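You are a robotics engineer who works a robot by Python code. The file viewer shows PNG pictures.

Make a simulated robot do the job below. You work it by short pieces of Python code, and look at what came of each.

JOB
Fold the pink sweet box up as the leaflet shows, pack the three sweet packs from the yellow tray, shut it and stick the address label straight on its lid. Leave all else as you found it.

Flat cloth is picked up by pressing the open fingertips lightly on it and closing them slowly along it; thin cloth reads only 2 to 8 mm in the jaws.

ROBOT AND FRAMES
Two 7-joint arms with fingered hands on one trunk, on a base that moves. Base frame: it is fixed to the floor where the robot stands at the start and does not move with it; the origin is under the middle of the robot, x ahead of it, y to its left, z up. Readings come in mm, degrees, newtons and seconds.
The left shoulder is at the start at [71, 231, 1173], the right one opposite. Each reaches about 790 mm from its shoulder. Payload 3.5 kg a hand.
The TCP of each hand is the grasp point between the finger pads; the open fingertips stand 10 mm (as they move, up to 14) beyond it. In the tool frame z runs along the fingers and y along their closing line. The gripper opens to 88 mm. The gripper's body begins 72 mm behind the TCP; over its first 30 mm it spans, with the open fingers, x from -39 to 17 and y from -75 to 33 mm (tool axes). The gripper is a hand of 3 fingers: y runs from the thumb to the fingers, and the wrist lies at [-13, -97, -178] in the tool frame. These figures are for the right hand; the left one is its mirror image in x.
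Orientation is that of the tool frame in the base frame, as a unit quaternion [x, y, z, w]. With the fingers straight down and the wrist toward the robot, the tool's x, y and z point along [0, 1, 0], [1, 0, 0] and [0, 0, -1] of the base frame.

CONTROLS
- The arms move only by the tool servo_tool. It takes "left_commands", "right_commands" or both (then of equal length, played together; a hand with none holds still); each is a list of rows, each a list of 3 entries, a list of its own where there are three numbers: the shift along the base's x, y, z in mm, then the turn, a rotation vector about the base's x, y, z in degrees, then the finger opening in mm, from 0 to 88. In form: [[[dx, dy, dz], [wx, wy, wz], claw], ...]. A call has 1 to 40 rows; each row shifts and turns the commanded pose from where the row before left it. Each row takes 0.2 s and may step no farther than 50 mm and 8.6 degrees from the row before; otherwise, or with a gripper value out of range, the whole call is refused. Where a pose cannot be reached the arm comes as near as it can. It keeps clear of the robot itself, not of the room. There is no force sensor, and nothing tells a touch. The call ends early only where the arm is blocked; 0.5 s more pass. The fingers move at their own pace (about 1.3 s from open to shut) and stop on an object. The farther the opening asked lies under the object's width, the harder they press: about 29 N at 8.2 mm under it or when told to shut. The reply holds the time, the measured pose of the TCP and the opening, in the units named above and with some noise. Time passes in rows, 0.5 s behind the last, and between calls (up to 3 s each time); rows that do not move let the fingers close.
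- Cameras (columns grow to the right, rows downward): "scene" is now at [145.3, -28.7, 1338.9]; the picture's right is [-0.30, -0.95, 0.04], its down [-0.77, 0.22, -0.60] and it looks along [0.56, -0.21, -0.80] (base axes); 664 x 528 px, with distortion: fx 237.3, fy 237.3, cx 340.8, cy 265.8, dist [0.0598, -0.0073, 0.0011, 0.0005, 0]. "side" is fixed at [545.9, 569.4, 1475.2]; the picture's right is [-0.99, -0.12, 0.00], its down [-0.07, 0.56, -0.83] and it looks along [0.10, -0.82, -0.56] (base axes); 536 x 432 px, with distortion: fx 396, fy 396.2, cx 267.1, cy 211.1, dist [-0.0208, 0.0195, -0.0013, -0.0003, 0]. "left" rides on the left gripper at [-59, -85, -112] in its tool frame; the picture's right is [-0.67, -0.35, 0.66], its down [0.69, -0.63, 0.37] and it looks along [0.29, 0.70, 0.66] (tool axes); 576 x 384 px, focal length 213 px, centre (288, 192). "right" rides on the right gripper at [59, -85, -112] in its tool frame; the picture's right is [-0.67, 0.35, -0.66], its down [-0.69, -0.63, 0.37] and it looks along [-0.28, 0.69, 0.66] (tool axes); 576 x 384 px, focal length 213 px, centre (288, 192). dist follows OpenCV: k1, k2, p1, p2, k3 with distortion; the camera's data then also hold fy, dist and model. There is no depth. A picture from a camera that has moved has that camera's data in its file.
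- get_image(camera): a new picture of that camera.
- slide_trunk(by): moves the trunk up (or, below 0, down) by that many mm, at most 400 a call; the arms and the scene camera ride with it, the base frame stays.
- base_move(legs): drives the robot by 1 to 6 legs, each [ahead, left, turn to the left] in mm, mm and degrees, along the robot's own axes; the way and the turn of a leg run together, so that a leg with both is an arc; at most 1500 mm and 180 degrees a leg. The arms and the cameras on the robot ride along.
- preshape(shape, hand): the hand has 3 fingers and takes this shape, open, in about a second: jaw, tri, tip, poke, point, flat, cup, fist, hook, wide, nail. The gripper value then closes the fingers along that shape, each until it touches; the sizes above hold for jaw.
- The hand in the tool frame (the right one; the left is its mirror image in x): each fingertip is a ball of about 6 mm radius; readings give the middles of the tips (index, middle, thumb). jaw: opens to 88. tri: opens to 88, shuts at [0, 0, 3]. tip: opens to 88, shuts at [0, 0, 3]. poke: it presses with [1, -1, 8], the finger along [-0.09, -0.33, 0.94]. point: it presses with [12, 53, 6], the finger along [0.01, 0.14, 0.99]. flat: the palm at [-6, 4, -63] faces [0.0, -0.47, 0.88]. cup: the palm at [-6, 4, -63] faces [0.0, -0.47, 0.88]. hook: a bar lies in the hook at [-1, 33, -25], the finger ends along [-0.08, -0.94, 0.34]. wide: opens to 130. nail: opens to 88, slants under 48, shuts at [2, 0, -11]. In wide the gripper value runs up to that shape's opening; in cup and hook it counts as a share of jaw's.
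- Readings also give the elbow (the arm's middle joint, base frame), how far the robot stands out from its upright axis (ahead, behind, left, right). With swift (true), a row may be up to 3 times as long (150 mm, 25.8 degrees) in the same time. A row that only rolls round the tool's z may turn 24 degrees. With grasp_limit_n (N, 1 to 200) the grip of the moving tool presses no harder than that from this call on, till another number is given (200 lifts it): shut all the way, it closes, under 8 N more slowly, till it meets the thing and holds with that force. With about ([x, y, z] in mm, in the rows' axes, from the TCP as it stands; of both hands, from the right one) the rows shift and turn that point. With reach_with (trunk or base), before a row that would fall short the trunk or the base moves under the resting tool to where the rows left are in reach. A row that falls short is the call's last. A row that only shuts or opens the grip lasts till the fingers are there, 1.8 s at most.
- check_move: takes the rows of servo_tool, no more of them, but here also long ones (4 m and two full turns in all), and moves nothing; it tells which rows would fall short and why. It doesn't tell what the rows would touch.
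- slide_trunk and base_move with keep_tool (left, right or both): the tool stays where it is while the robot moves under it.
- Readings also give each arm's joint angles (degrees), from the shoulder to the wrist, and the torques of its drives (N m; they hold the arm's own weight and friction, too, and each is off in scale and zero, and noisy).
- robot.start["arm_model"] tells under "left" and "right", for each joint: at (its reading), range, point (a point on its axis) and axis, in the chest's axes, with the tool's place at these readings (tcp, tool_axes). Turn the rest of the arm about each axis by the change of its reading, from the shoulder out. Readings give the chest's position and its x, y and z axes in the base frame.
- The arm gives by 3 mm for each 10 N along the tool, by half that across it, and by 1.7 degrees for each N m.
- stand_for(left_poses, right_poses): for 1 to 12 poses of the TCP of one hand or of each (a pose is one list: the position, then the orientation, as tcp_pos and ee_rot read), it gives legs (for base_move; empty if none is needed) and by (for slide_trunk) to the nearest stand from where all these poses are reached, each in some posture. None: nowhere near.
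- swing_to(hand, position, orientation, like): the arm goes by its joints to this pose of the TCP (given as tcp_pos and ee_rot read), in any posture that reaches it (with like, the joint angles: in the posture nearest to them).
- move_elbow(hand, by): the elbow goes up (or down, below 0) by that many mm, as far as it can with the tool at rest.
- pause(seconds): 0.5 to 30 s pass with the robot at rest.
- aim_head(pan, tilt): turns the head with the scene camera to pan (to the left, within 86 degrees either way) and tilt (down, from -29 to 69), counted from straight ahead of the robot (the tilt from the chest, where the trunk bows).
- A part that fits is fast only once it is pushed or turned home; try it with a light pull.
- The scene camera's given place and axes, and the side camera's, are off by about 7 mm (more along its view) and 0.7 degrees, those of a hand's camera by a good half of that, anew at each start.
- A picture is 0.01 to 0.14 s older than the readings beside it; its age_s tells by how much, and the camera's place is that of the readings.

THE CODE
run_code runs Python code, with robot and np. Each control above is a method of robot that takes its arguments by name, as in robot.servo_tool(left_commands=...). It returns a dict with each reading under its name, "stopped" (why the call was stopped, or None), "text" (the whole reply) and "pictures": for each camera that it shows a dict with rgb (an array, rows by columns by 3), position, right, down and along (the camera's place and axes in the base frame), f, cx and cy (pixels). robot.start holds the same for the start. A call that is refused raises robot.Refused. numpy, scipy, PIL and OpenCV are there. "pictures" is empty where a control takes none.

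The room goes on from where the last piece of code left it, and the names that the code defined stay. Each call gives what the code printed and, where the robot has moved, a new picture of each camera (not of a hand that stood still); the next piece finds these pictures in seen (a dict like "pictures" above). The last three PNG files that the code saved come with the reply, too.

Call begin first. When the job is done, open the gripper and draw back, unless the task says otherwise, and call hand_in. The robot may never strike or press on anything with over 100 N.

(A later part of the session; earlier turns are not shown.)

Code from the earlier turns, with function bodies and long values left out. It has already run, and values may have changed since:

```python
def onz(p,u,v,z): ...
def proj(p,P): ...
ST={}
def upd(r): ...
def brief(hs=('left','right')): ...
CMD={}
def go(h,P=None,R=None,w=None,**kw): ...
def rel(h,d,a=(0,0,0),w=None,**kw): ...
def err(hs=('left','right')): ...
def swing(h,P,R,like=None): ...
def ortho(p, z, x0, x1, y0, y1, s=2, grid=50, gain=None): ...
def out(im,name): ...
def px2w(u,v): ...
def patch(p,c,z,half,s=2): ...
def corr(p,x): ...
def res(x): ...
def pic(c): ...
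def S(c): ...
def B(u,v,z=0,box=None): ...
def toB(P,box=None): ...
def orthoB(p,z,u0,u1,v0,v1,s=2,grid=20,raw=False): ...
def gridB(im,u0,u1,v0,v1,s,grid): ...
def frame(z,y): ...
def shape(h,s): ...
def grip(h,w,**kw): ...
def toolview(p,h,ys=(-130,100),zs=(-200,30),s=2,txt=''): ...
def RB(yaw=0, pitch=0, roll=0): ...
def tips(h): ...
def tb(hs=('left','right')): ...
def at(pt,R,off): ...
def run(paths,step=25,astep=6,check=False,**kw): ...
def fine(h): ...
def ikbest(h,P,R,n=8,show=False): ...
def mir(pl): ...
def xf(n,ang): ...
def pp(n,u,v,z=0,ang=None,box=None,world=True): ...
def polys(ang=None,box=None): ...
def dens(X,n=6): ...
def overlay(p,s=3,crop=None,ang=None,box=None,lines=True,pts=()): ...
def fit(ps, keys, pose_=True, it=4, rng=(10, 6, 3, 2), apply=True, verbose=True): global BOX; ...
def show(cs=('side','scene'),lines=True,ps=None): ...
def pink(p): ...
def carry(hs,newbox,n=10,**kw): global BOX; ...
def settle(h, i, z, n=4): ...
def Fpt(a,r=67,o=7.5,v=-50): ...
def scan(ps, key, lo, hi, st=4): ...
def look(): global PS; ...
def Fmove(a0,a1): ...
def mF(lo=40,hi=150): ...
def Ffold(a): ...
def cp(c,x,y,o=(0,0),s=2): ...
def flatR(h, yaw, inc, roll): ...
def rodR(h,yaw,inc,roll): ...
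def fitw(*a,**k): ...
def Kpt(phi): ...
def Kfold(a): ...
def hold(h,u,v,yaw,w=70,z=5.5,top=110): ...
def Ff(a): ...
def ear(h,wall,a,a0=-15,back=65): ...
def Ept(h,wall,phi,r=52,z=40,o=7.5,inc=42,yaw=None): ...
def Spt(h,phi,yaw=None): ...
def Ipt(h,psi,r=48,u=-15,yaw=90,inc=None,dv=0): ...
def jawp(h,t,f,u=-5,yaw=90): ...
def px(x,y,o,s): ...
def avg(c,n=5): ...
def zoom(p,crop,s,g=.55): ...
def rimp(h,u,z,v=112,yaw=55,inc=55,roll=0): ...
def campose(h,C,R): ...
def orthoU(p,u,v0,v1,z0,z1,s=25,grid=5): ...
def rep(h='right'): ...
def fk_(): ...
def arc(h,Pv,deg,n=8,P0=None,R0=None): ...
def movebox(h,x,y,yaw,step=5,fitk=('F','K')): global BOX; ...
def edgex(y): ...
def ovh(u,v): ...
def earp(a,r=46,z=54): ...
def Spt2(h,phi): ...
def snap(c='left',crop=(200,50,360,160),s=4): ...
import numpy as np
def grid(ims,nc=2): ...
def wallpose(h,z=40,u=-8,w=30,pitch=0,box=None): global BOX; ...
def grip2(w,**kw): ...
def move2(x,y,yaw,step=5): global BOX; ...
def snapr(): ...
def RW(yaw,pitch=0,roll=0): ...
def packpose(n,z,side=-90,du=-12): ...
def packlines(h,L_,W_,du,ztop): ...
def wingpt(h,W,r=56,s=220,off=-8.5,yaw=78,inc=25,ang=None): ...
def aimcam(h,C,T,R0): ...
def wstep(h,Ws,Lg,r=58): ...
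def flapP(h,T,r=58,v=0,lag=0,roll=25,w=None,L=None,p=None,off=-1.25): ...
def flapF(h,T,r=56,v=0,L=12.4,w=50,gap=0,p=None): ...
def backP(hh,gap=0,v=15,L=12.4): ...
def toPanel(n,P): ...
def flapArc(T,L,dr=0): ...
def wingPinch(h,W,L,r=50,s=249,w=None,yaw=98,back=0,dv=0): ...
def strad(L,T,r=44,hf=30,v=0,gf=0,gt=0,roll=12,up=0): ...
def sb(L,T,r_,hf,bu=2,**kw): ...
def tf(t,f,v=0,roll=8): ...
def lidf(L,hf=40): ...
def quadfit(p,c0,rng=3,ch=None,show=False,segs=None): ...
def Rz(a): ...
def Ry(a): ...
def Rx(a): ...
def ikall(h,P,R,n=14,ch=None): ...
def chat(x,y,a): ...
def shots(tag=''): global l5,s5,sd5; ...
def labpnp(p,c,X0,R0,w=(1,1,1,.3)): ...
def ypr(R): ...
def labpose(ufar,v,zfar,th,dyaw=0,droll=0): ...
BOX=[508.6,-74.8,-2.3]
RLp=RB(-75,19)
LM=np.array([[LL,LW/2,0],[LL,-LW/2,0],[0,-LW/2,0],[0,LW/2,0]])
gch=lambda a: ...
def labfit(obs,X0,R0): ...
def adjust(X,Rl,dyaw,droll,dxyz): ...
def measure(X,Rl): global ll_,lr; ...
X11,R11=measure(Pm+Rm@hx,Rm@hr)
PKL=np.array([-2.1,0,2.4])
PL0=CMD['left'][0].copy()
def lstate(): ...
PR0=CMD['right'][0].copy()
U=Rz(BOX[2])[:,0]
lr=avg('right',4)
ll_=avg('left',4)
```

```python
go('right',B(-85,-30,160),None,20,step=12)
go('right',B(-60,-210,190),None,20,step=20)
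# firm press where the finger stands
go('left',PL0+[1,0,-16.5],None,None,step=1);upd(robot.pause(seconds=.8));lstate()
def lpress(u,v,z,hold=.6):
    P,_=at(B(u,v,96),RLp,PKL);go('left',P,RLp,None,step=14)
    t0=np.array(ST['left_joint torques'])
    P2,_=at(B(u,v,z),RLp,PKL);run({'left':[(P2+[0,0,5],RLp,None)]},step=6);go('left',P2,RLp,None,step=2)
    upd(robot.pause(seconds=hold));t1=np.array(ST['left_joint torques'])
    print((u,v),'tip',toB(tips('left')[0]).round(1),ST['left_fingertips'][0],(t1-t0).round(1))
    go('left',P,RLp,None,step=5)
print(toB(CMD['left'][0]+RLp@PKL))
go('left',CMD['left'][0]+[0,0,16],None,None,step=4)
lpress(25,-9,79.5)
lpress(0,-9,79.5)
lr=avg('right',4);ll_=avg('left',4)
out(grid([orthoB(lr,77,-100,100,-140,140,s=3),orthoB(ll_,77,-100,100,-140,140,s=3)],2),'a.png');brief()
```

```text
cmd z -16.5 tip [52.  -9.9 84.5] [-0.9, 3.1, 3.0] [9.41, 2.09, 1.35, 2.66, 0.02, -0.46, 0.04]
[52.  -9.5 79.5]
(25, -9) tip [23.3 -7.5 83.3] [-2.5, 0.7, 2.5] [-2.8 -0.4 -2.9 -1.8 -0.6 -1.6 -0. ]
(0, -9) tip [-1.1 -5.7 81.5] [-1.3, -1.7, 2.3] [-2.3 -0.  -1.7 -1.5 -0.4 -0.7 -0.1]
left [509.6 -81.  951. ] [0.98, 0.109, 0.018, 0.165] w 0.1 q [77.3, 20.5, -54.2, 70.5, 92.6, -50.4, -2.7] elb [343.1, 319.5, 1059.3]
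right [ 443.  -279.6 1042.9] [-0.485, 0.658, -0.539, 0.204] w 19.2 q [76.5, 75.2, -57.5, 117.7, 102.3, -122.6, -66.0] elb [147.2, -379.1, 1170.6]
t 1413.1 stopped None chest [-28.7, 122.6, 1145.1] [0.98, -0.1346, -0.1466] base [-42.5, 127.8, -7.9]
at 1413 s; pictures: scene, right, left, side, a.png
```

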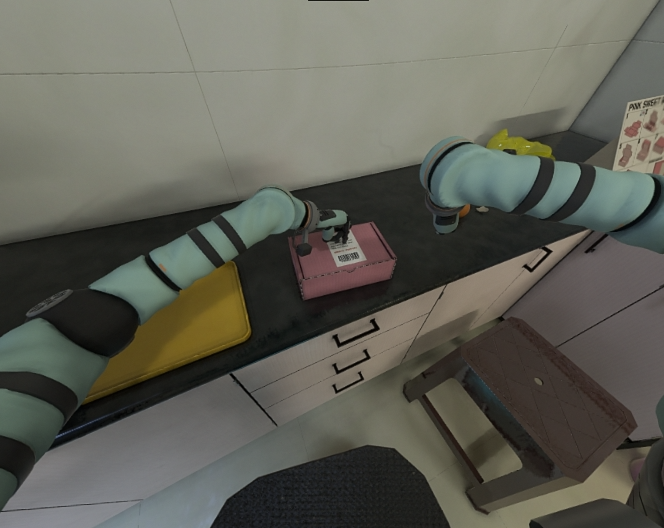

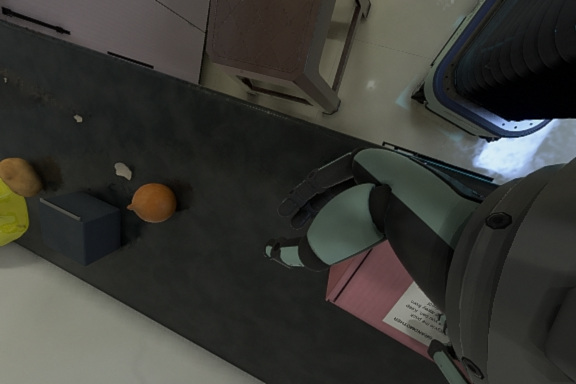

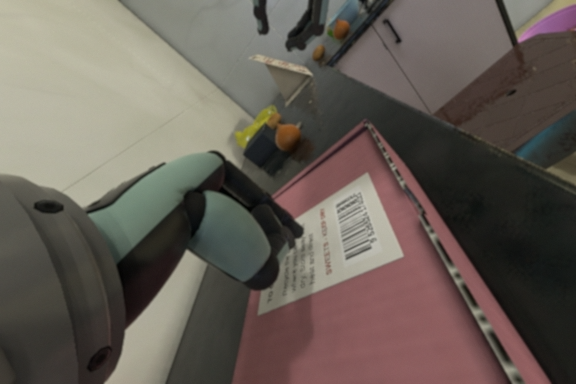

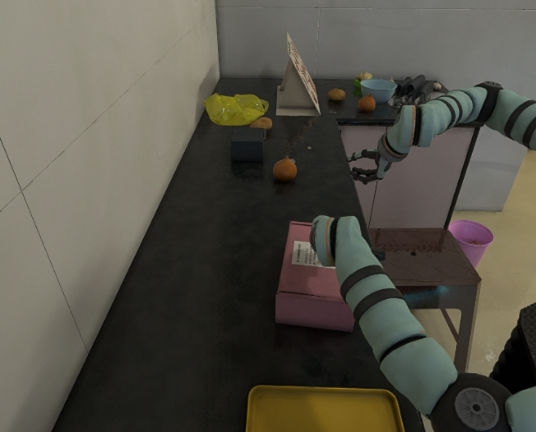

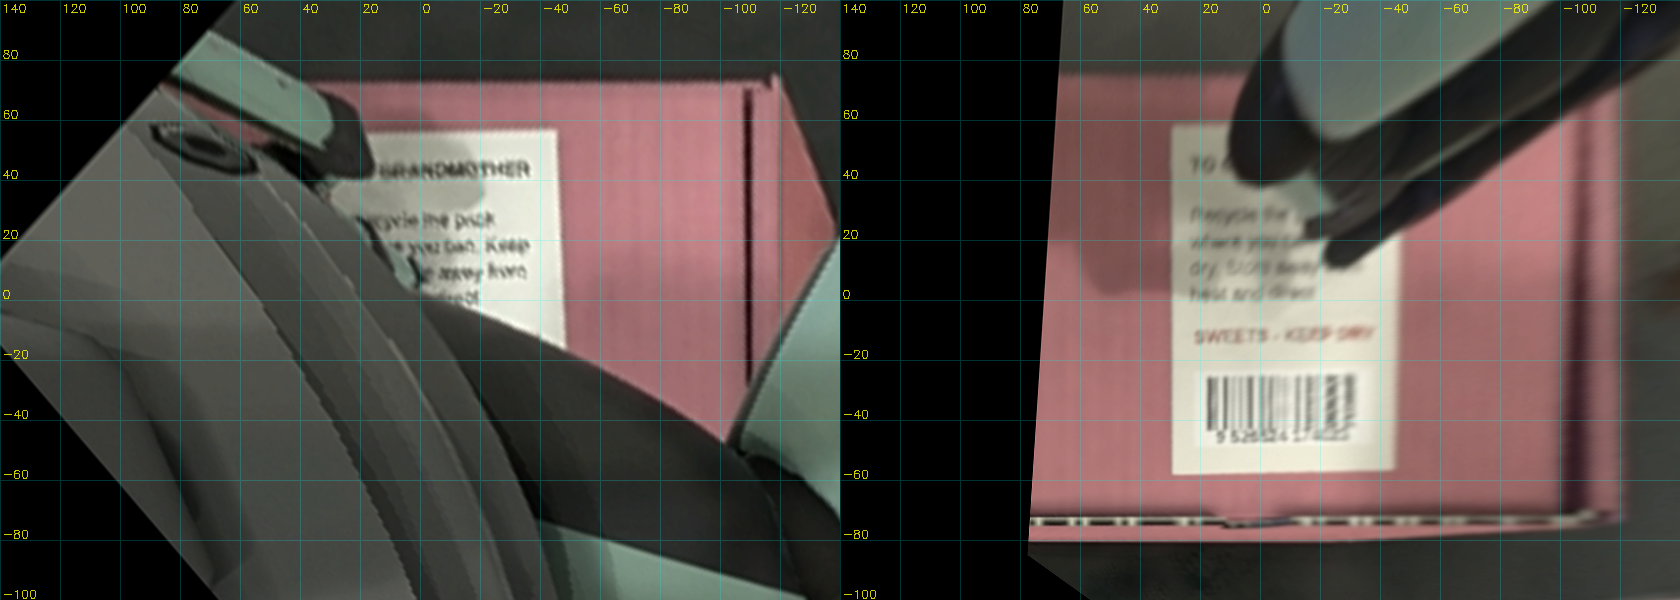

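```python
for u,v in [(47,19),(47,-38),(16,-38),(16,19),(0,-10),(-16,19),(-16,-38),(-24,-10),(-47,-38),(-47,-10),(-47,19)]:
    lpress(u,v,78.6-(47-u)*0.028,hold=.8)
go('left',at(B(-10,70,175),RLp,PKL)[0],RLp,None,step=14)
ll_=avg('left',5);s_=avg('scene',5)
out(grid([orthoB(s_,77,-100,100,-140,140,s=3),orthoB(ll_,77,-100,100,-140,140,s=3)],2),'a.png')
out(zoom(ll_,(260,60,576,384),3),'b.png');brief()
```

```text
(47, 19) tip [45.1 21.2 83.5] [-2.4, -0.6, 1.9] [-3.6 -2.1 -2.9 -1.9 -0.6 -1.8 -0.1]
(47, -38) tip [ 44.6 -35.7  83.2] [-2.5, -0.3, 2.1] [-3.5 -0.3 -2.3 -2.7 -0.8 -1.7 -0.2]
(16, -38) tip [ 15.4 -37.3  82. ] [-1.3, 1.2, 3.7] [-4.4  0.1 -3.5 -1.8 -0.7 -1.8 -0.1]
(16, 19) tip [14.2 20.7 83. ] [-2.8, 1.4, 2.9] [-4.6 -1.9 -4.3 -0.8 -0.2 -2.2 -0.1]
(0, -10) tip [-2.4 -8.4 81.7] [-2.1, 0.1, 1.7] [-2.5 -0.3 -2.6 -1.  -0.4 -1.5 -0.1]
(-16, 19) tip [-17.9  18.8  81.4] [-1.6, 1.0, 2.4] [-4.4  0.5 -4.3 -1.9 -0.5 -2.5 -0.1]
(-16, -38) tip [-16.3 -34.2  80.8] [-2.2, -0.7, 2.1] [-3.1 -2.3 -3.9 -1.5 -0.1 -2.1 -0.1]
(-24, -10) tip [-26.7  -9.1  81.4] [-2.4, 1.0, 2.8] [-4.   0.3 -3.8 -1.9 -0.4 -2.  -0.1]
(-47, -38) tip [-49.2 -37.   79.9] [-2.4, 1.0, 2.8] [-2.8 -1.4 -3.6 -1.5 -0.1 -2.  -0. ]
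(-47, -10) tip [-48.   -9.5  78.6] [-2.2, 0.9, 4.3] [-3.9 -0.5 -4.3 -2.  -0.2 -2.1 -0.1]
(-47, 19) tip [-48.8  22.8  80.4] [-2.5, -1.2, 1.6] [-3.5 -0.  -3.8 -1.4 -0.3 -2.  -0. ]
left [ 501.9   -1.4 1028.6] [0.98, 0.108, 0.017, 0.164] w 0.1 q [79.4, 37.3, -51.8, 87.8, 101.4, -56.9, 5.2] elb [357.3, 401.0, 1100.7]
right [ 441.  -280.8 1043.3] [-0.484, 0.658, -0.539, 0.204] w 19.2 q [76.5, 75.2, -57.5, 117.7, 102.3, -122.6, -66.1] elb [146.8, -377.9, 1173.0]
t 1471.9 stopped None chest [-27.4, 123.9, 1145.0] [0.98, -0.1347, -0.1465] base [-42.5, 127.9, -7.9]
at 1472 s; pictures: scene, left, side, a.png, b.png
```

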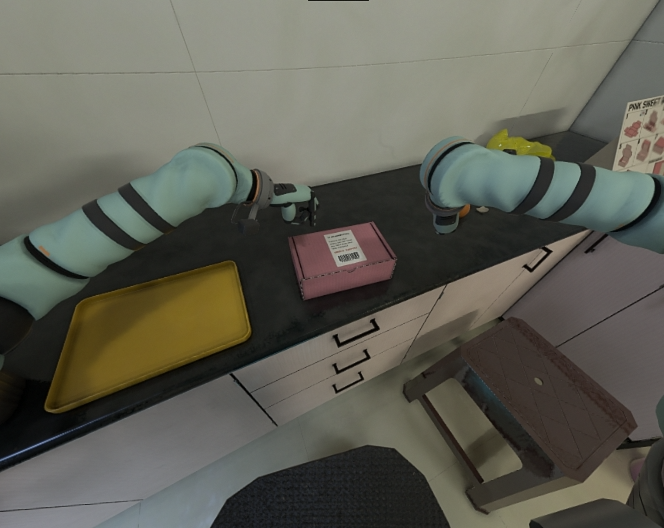

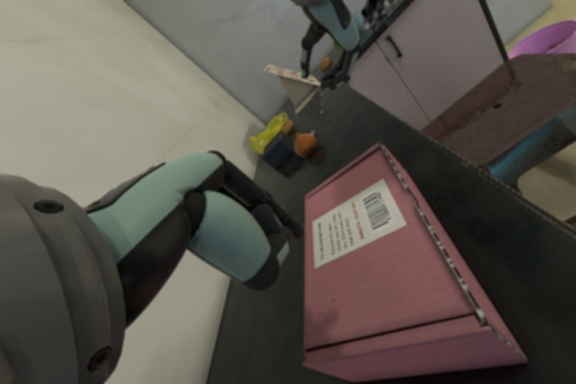

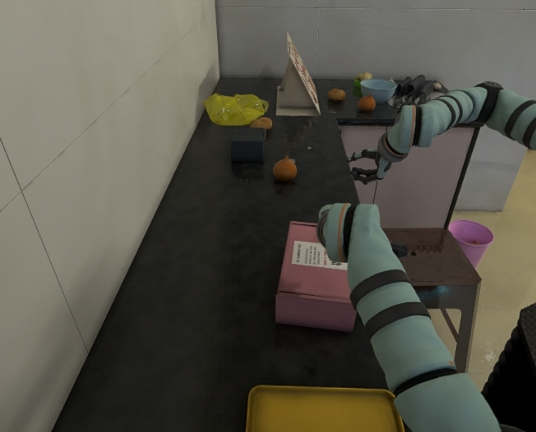

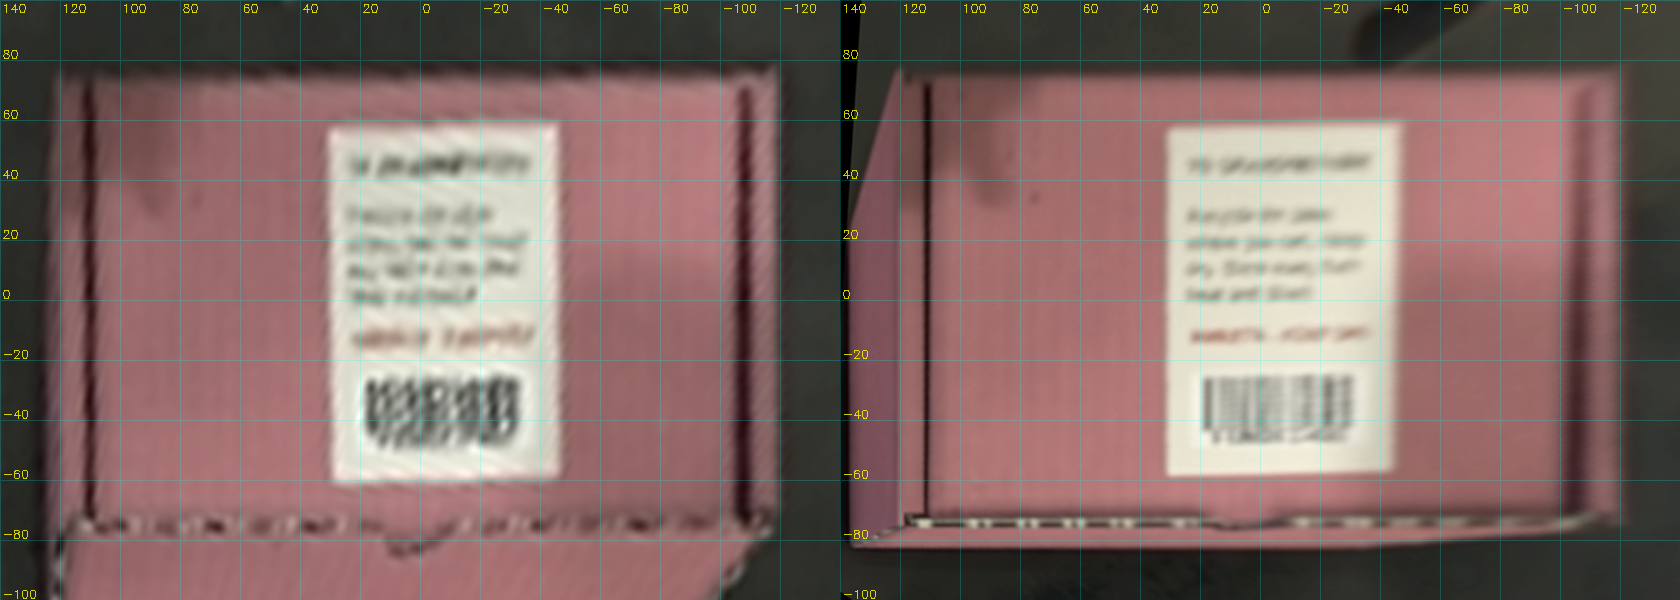

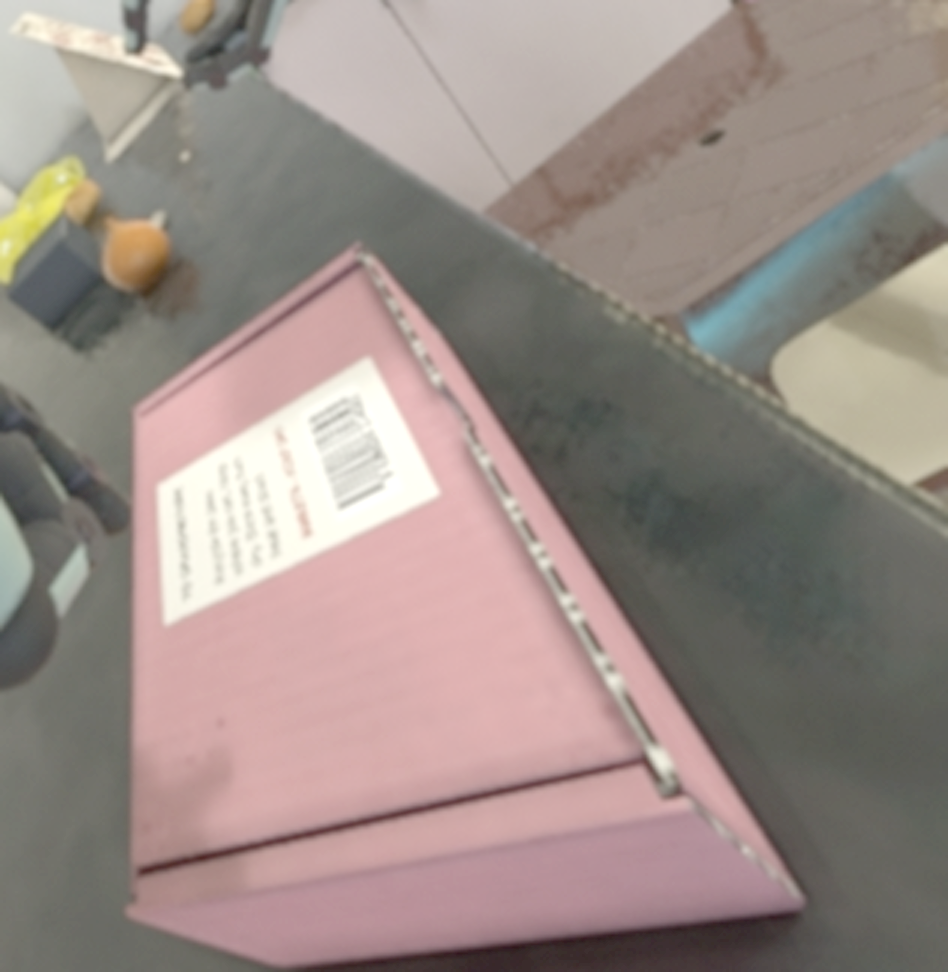

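```python
VIEW=at(B(-10,70,175),RLp,PKL)[0]
def labrel(p):
    Q=B(np.array([58,59,-57,-58.]),np.array([30,-46.5,-45,30.]),np.array([77,77,75,75.]))
    c=quadfit(p,proj(p,Q),rng=6,ch=gch)
    z=[77.6,77.6,74,74];print('label',[toB(onz(p,*c[i],852+z[i])).round(1)[:2].tolist() for i in range(4)])
    fit([p],[],apply=False)
labrel(ll_);labrel(s_)
before=(ll_,s_)
go('left',at(B(0,-9,96),RLp,PKL)[0],RLp,None,step=14)
t0=np.array(ST['left_joint torques'])
go('left',at(B(0,-9,84),RLp,PKL)[0],RLp,None,step=4)
go('left',at(B(0,-9,80),RLp,PKL)[0],RLp,None,step=1.5);print(toB(tips('left')[0]).round(1),(np.array(ST['left_joint torques'])-t0).round(1))
go('left',at(B(0,-17,80),RLp,PKL)[0],RLp,None,step=1);print(toB(tips('left')[0]).round(1),ST['left_fingertips'][0],(np.array(ST['left_joint torques'])-t0).round(1))
go('left',at(B(0,-17,98),RLp,PKL)[0],RLp,None,step=4)
go('left',VIEW,RLp,None,step=14)
ll_=avg('left',5);s_=avg('scene',5);labrel(ll_);labrel(s_)
out(grid([orthoB(before[0],77,-100,100,-140,140,s=3),orthoB(ll_,77,-100,100,-140,140,s=3),orthoB(before[1],77,-100,100,-140,140,s=3),orthoB(s_,77,-100,100,-140,140,s=3)],2),'a.png')
```

```text
label [[57.0, 31.3], [58.8, -45.9], [-56.3, -47.8], [-57.9, 28.9]]
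fit [508.  -71.8  -2.4] {} n 212 med 0.8
label [[56.3, 30.8], [57.7, -45.4], [-56.2, -47.8], [-58.3, 28.3]]
fit [508.7 -74.1  -1.6] {} n 362 med 0.53
[ 0.2 -6.7 81. ] [-2.4 -1.  -2.4 -1.9 -0.4 -1.5 -0.2]
[  0.3 -12.1  81.5] [-1.3, -1.1, 2.0] [-2.4 -1.7 -2.6 -1.  -0.2 -1.  -0.1]
label [[56.3, 31.7], [57.9, -45.0], [-56.6, -47.3], [-58.2, 29.0]]
fit [507.7 -71.8  -2.4] {} n 219 med 0.72
label [[59.1, 30.8], [54.9, -45.4], [-56.4, -47.8], [-58.4, 28.2]]
fit [508.7 -74.2  -1.7] {} n 346 med 0.48
at 1481 s; pictures: scene, side, a.png
```

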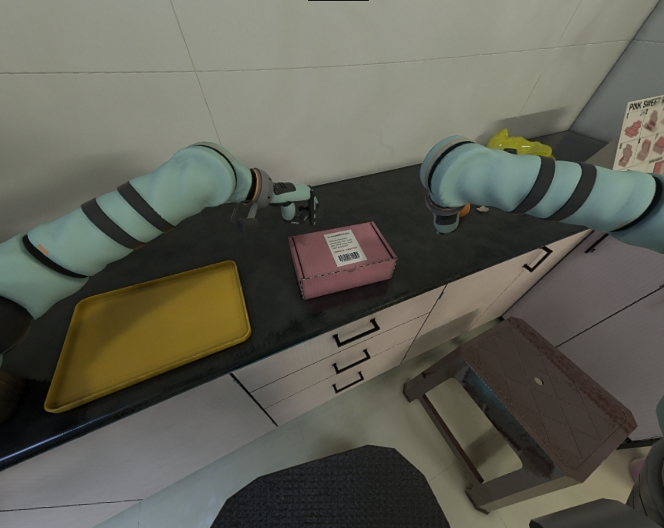

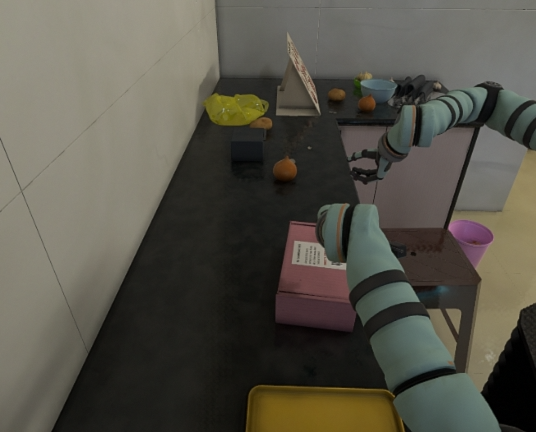

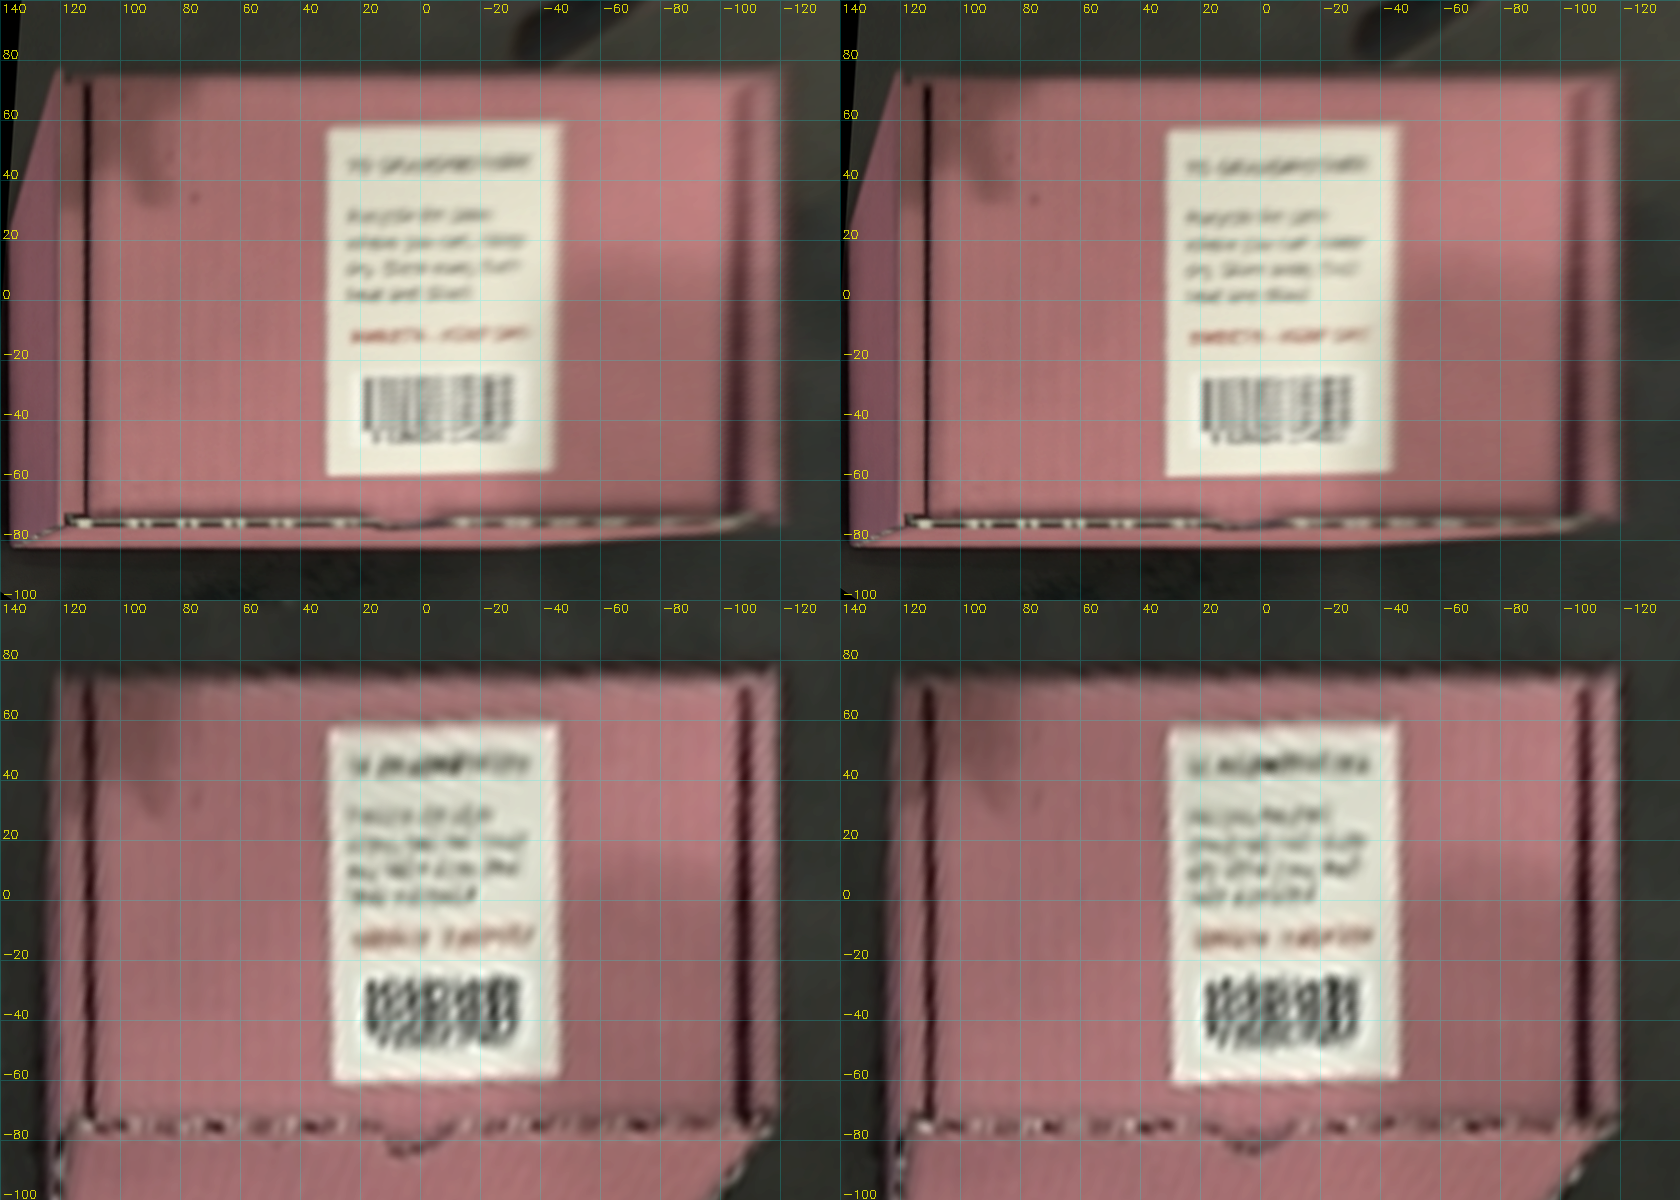

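```python
go('left',at(B(0,-27,96),RLp,PKL)[0],RLp,None,step=14)
t0=np.array(ST['left_joint torques'])
go('left',at(B(0,-27,84),RLp,PKL)[0],RLp,None,step=4)
go('left',at(B(0,-27,80.3),RLp,PKL)[0],RLp,None,step=1.5);print(toB(tips('left')[0]).round(1),(np.array(ST['left_joint torques'])-t0).round(1))
for v in (-17,-7,3):
    go('left',at(B(0,v,80.3),RLp,PKL)[0],RLp,None,step=1.5);print(toB(tips('left')[0]).round(1),ST['left_fingertips'][0],(np.array(ST['left_joint torques'])-t0).round(1))
go('left',at(B(0,3,98),RLp,PKL)[0],RLp,None,step=4)
go('left',VIEW,RLp,None,step=14)
ll_=avg('left',5);s_=avg('scene',5);fit([ll_],[],apply=False);fit([s_],[],apply=False)
out(grid([orthoB(before[0],77,-100,100,-140,160,s=2.8),orthoB(ll_,77,-100,100,-140,160,s=2.8),orthoB(before[1],77,-100,100,-140,160,s=2.8),orthoB(s_,77,-100,100,-140,160,s=2.8)],2),'a.png')
```

```text
[ -0.5 -26.7  81.2] [-1.8 -1.7 -1.7 -0.5 -0.1 -1.2 -0.1]
[ -0.9 -16.4  81. ] [-1.9, -0.5, 2.7] [-2.4  0.1 -1.6 -1.1 -0.3 -1.6 -0.1]
[-0.6 -2.6 82.8] [-2.0, -3.2, 1.7] [-2.2  0.6 -1.8 -1.5 -0.4 -1.8 -0.1]
[-0.9 12.4 83.1] [-2.7, -8.1, -1.5] [-1.6  0.5 -1.2 -1.2 -0.4 -1.1 -0.1]
fit [508.1 -72.5  -2.4] {} n 219 med 0.74
fit [508.7 -74.2  -1.6] {} n 352 med 0.5
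at 1495 s; pictures: scene, side, a.png
```

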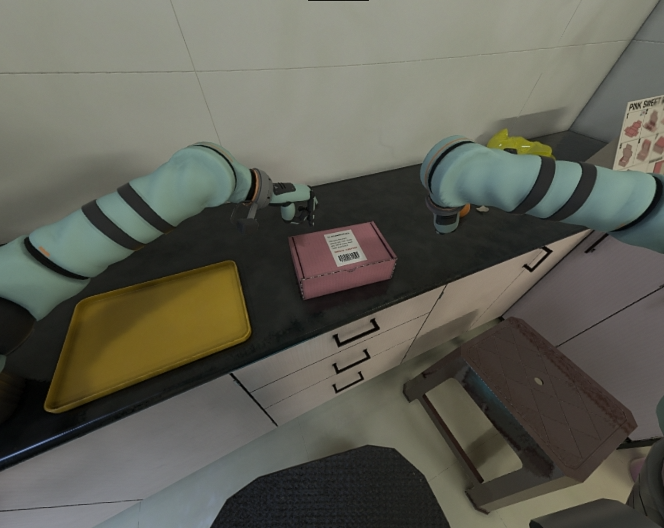

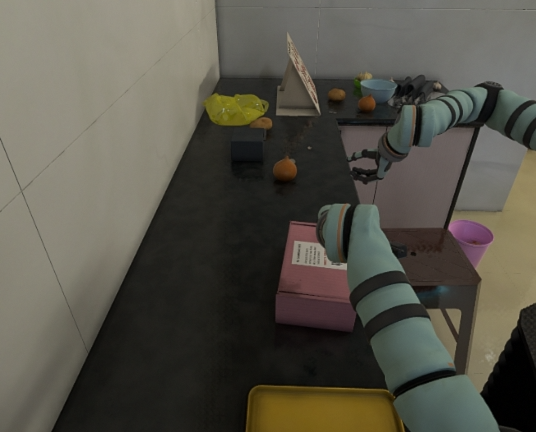

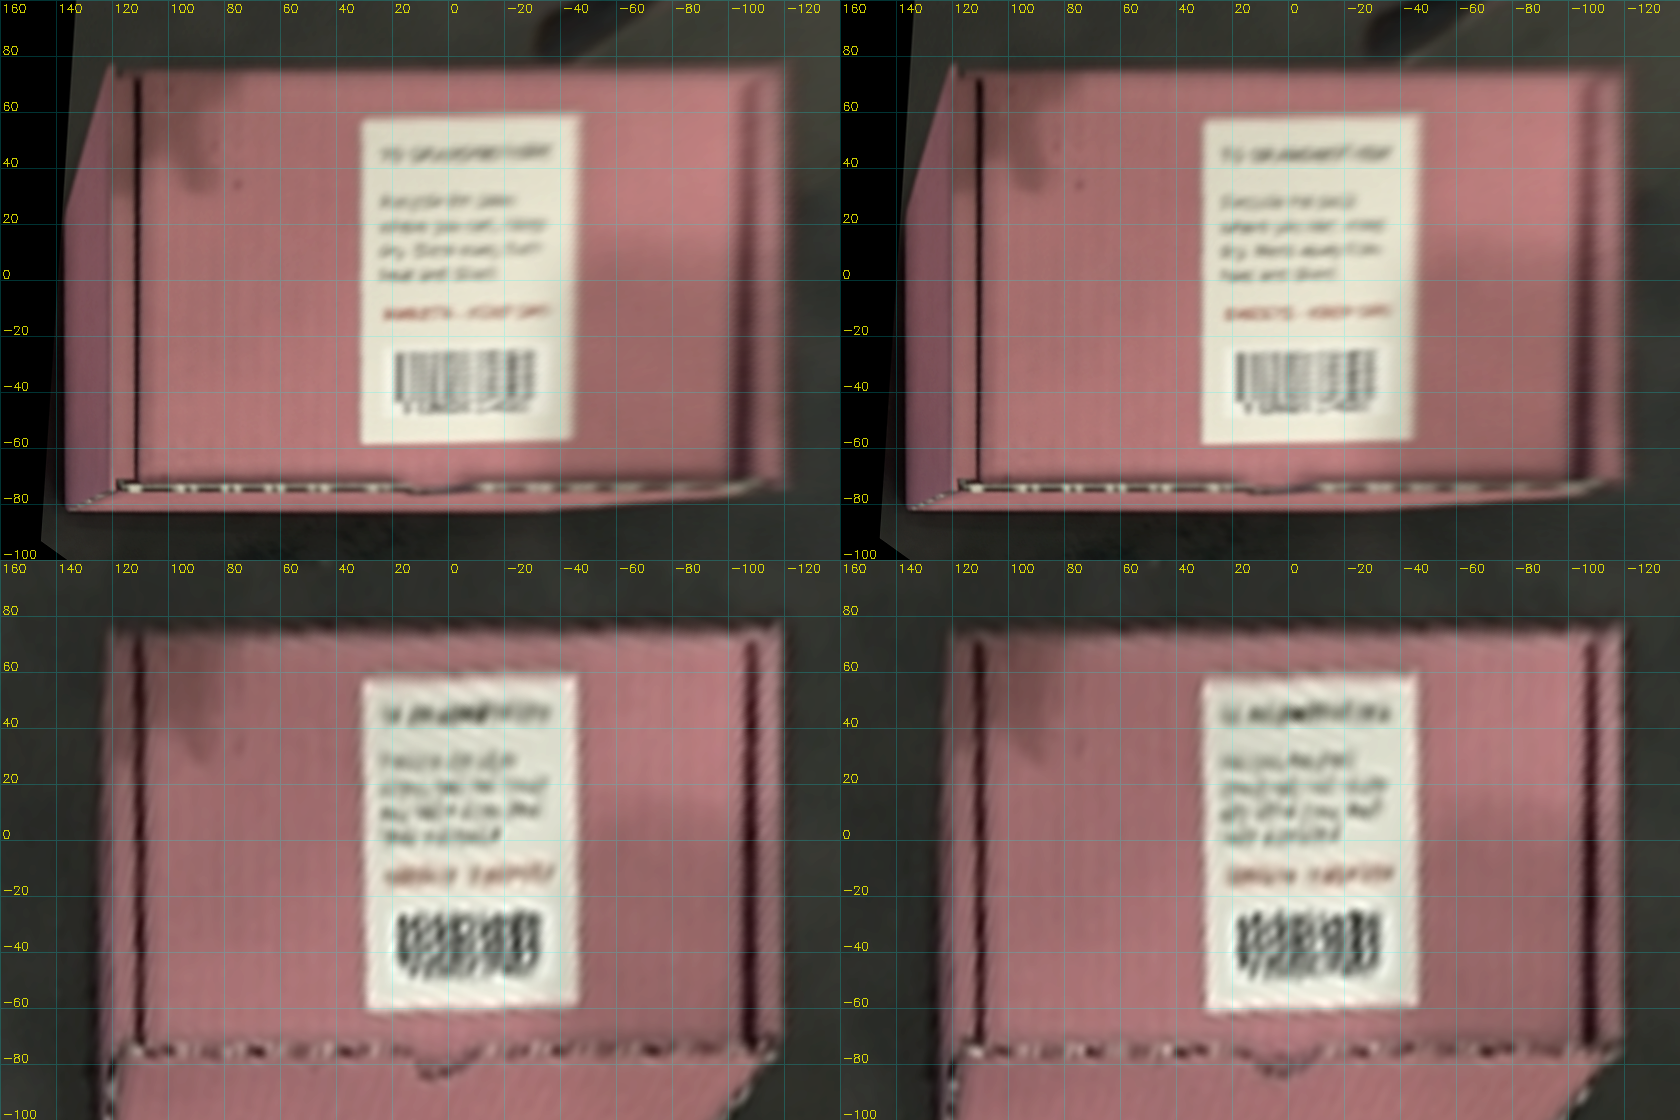

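```python
go('left',at(B(0,42,96),RLp,PKL)[0],RLp,None,step=14)
t0=np.array(ST['left_joint torques']);print(ST['left_fingertips'][0])
go('left',at(B(0,42,84),RLp,PKL)[0],RLp,None,step=4)
go('left',at(B(0,42,80.3),RLp,PKL)[0],RLp,None,step=1.5);print(toB(tips('left')[0]).round(1),(np.array(ST['left_joint torques'])-t0).round(1))
for v in (34,27,20):
    go('left',at(B(0,v,80.3),RLp,PKL)[0],RLp,None,step=1.5);print(toB(tips('left')[0]).round(1),ST['left_fingertips'][0],(np.array(ST['left_joint torques'])-t0).round(1))
lt=avg('left',3)
go('left',at(B(0,20,98),RLp,PKL)[0],RLp,None,step=4)
go('left',VIEW,RLp,None,step=14)
ll_=avg('left',5);s_=avg('scene',5);fit([ll_],[],apply=False);fit([s_],[],apply=False)
out(grid([orthoB(before[0],77,-100,100,-140,160,s=2.8),orthoB(ll_,77,-100,100,-140,160,s=2.8),orthoB(lt,77,-100,100,-140,160,s=2.8),orthoB(s_,77,-100,100,-140,160,s=2.8)],2),'a.png')
```

```text
[-2.0, -1.1, 1.6]
[ 0.5 44.6 82.6] [-1.6 -1.5 -1.8 -0.8 -0.1 -1.1 -0.1]
[ 2.2 36.9 81.1] [-1.7, -0.7, 3.2] [-1.7 -2.1 -1.9 -0.9 -0.2 -0.8 -0.1]
[ 0.6 29.5 81.8] [-1.8, 1.4, 2.7] [-1.6 -2.9 -1.8 -0.1 -0.  -0.4 -0.1]
[ 2.4 20.3 82.4] [-1.0, 1.9, 2.9] [-1.2 -1.8 -1.9 -0.2 -0.  -0.7 -0.1]
fit [507.7 -95.3  -2.3] {} n 208 med 0.5
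fit [509.  -90.1  -1.7] {} n 321 med 0.43
at 1506 s; pictures: scene, side, a.png
```

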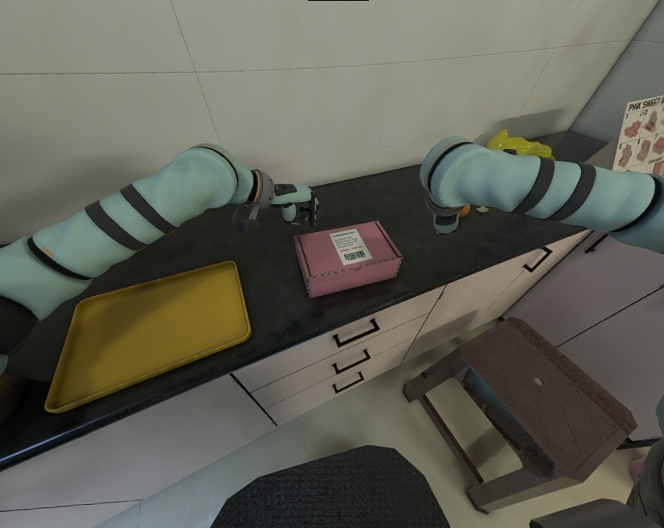

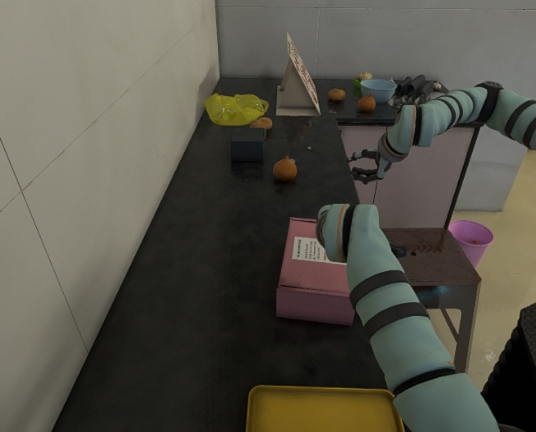

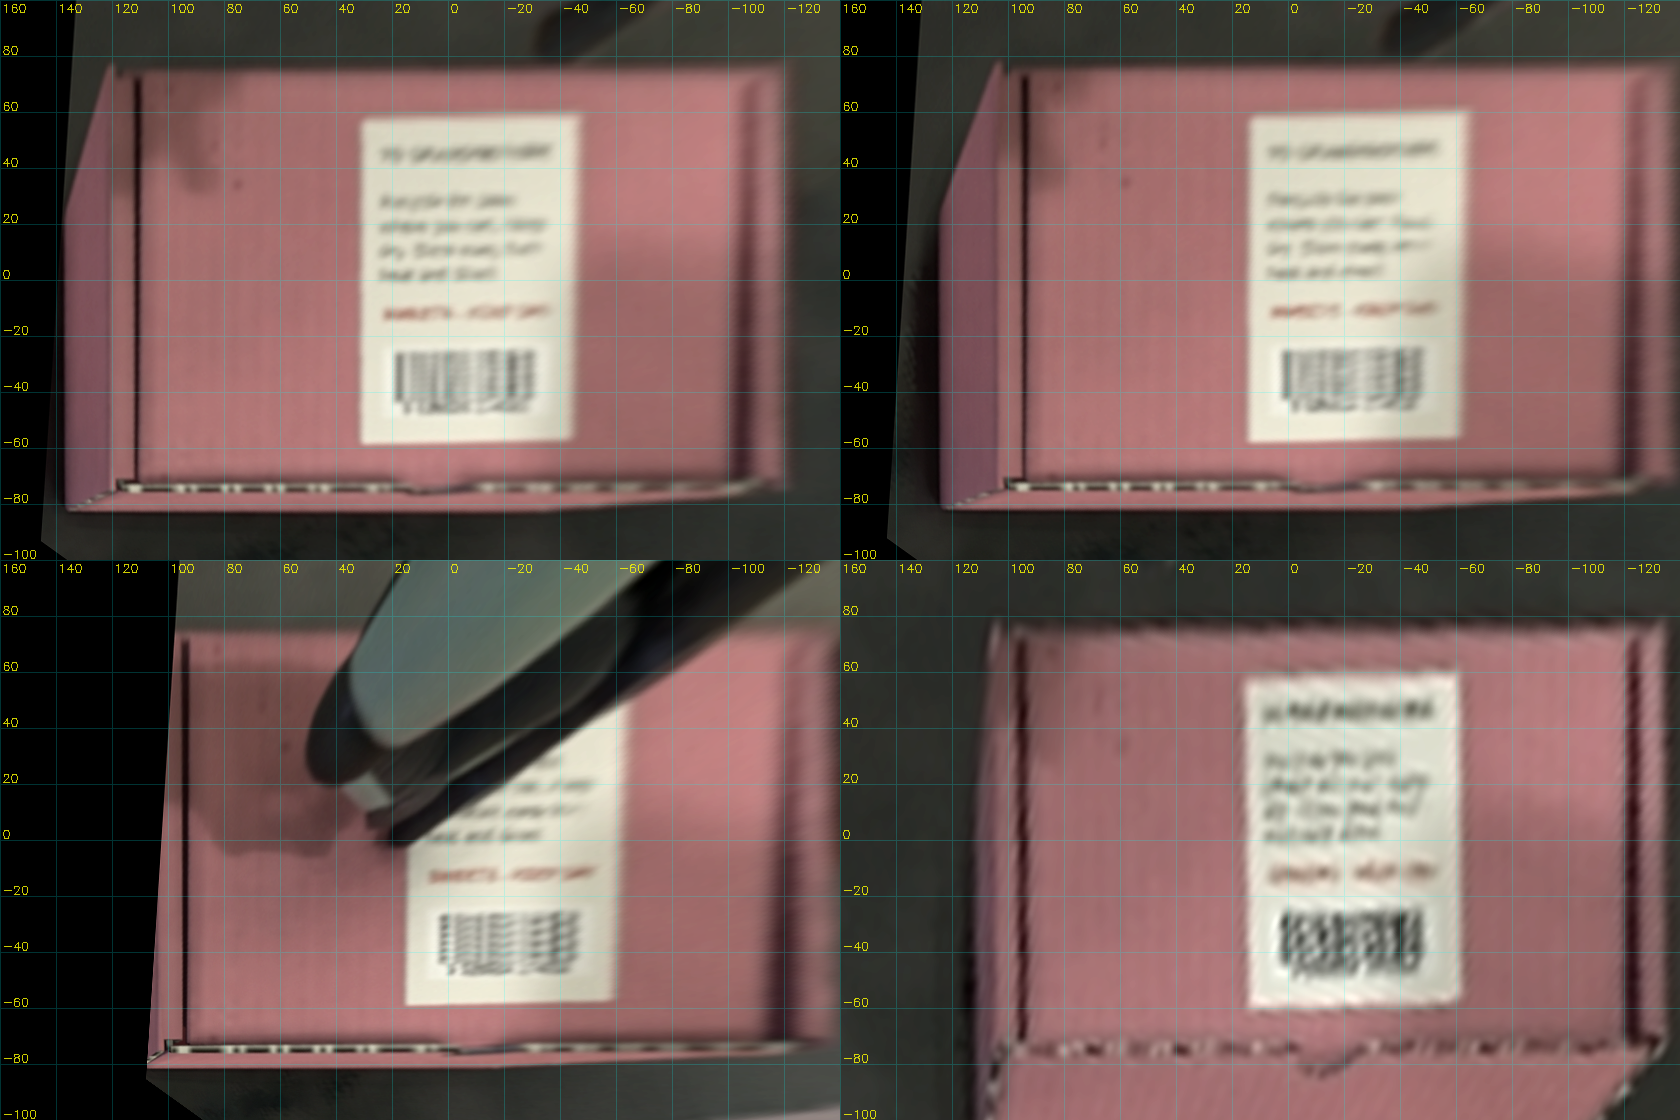

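```python
BOX=[508.2,-90.8,-2.3]
before2=(ll_,s_)
labrel(ll_)
go('left',at(B(0,-53.5,96),RLp,PKL)[0],RLp,None,step=14)
t0=np.array(ST['left_joint torques']);print(ST['left_fingertips'][0],toB(tips('left')[0]).round(1))
go('left',at(B(0,-53.5,84),RLp,PKL)[0],RLp,None,step=4)
go('left',at(B(0,-53.5,80.8),RLp,PKL)[0],RLp,None,step=1.5);print(toB(tips('left')[0]).round(1),(np.array(ST['left_joint torques'])-t0).round(1))
lt0=avg('left',3)
for v in (-48,-42,-36):
    go('left',at(B(0,v,80.8),RLp,PKL)[0],RLp,None,step=1.5);print(toB(tips('left')[0]).round(1),ST['left_fingertips'][0],(np.array(ST['left_joint torques'])-t0).round(1))
lt=avg('left',3)
go('left',at(B(0,-36,98),RLp,PKL)[0],RLp,None,step=4)
go('left',VIEW,RLp,None,step=14)
ll_=avg('left',5);s_=avg('scene',5);fit([ll_],[],apply=False);fit([s_],[],apply=False)
out(grid([orthoB(before2[0],77,-100,100,-140,160,s=2.8),orthoB(ll_,77,-100,100,-140,160,s=2.8),orthoB(lt0,77,-100,100,-140,160,s=2.8),orthoB(lt,77,-100,100,-140,160,s=2.8)],2),'a.png')
```

```text
label [[57.6, 30.3], [59.4, -46.9], [-55.7, -49.2], [-57.5, 27.6]]
fit [508.  -89.1  -2.3] {} n 221 med 0.72
[-2.7, 1.2, 2.3] [  1.9 -52.   93.8]
[  2.1 -53.4  82.6] [-2.4 -1.  -1.4 -1.4 -0.2 -1.2 -0.1]
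[  2.9 -51.6  82.8] [-1.4, 2.6, 2.0] [-2.6  0.3 -1.3 -2.5 -0.5 -1.7 -0.2]
[  1.9 -43.   80.5] [-2.5, 1.1, 3.3] [-3.1  0.9 -1.7 -1.6 -0.3 -2.  -0.2]
[  0.7 -35.7  83. ] [-1.9, -0.7, 1.5] [-2.8  0.3 -1.7 -1.  -0.3 -1.6 -0.1]
fit [507.8 -87.2  -2.3] {} n 247 med 0.65
fit [509.1 -89.9  -1.6] {} n 329 med 0.42
at 1518 s; pictures: scene, side, a.png
```

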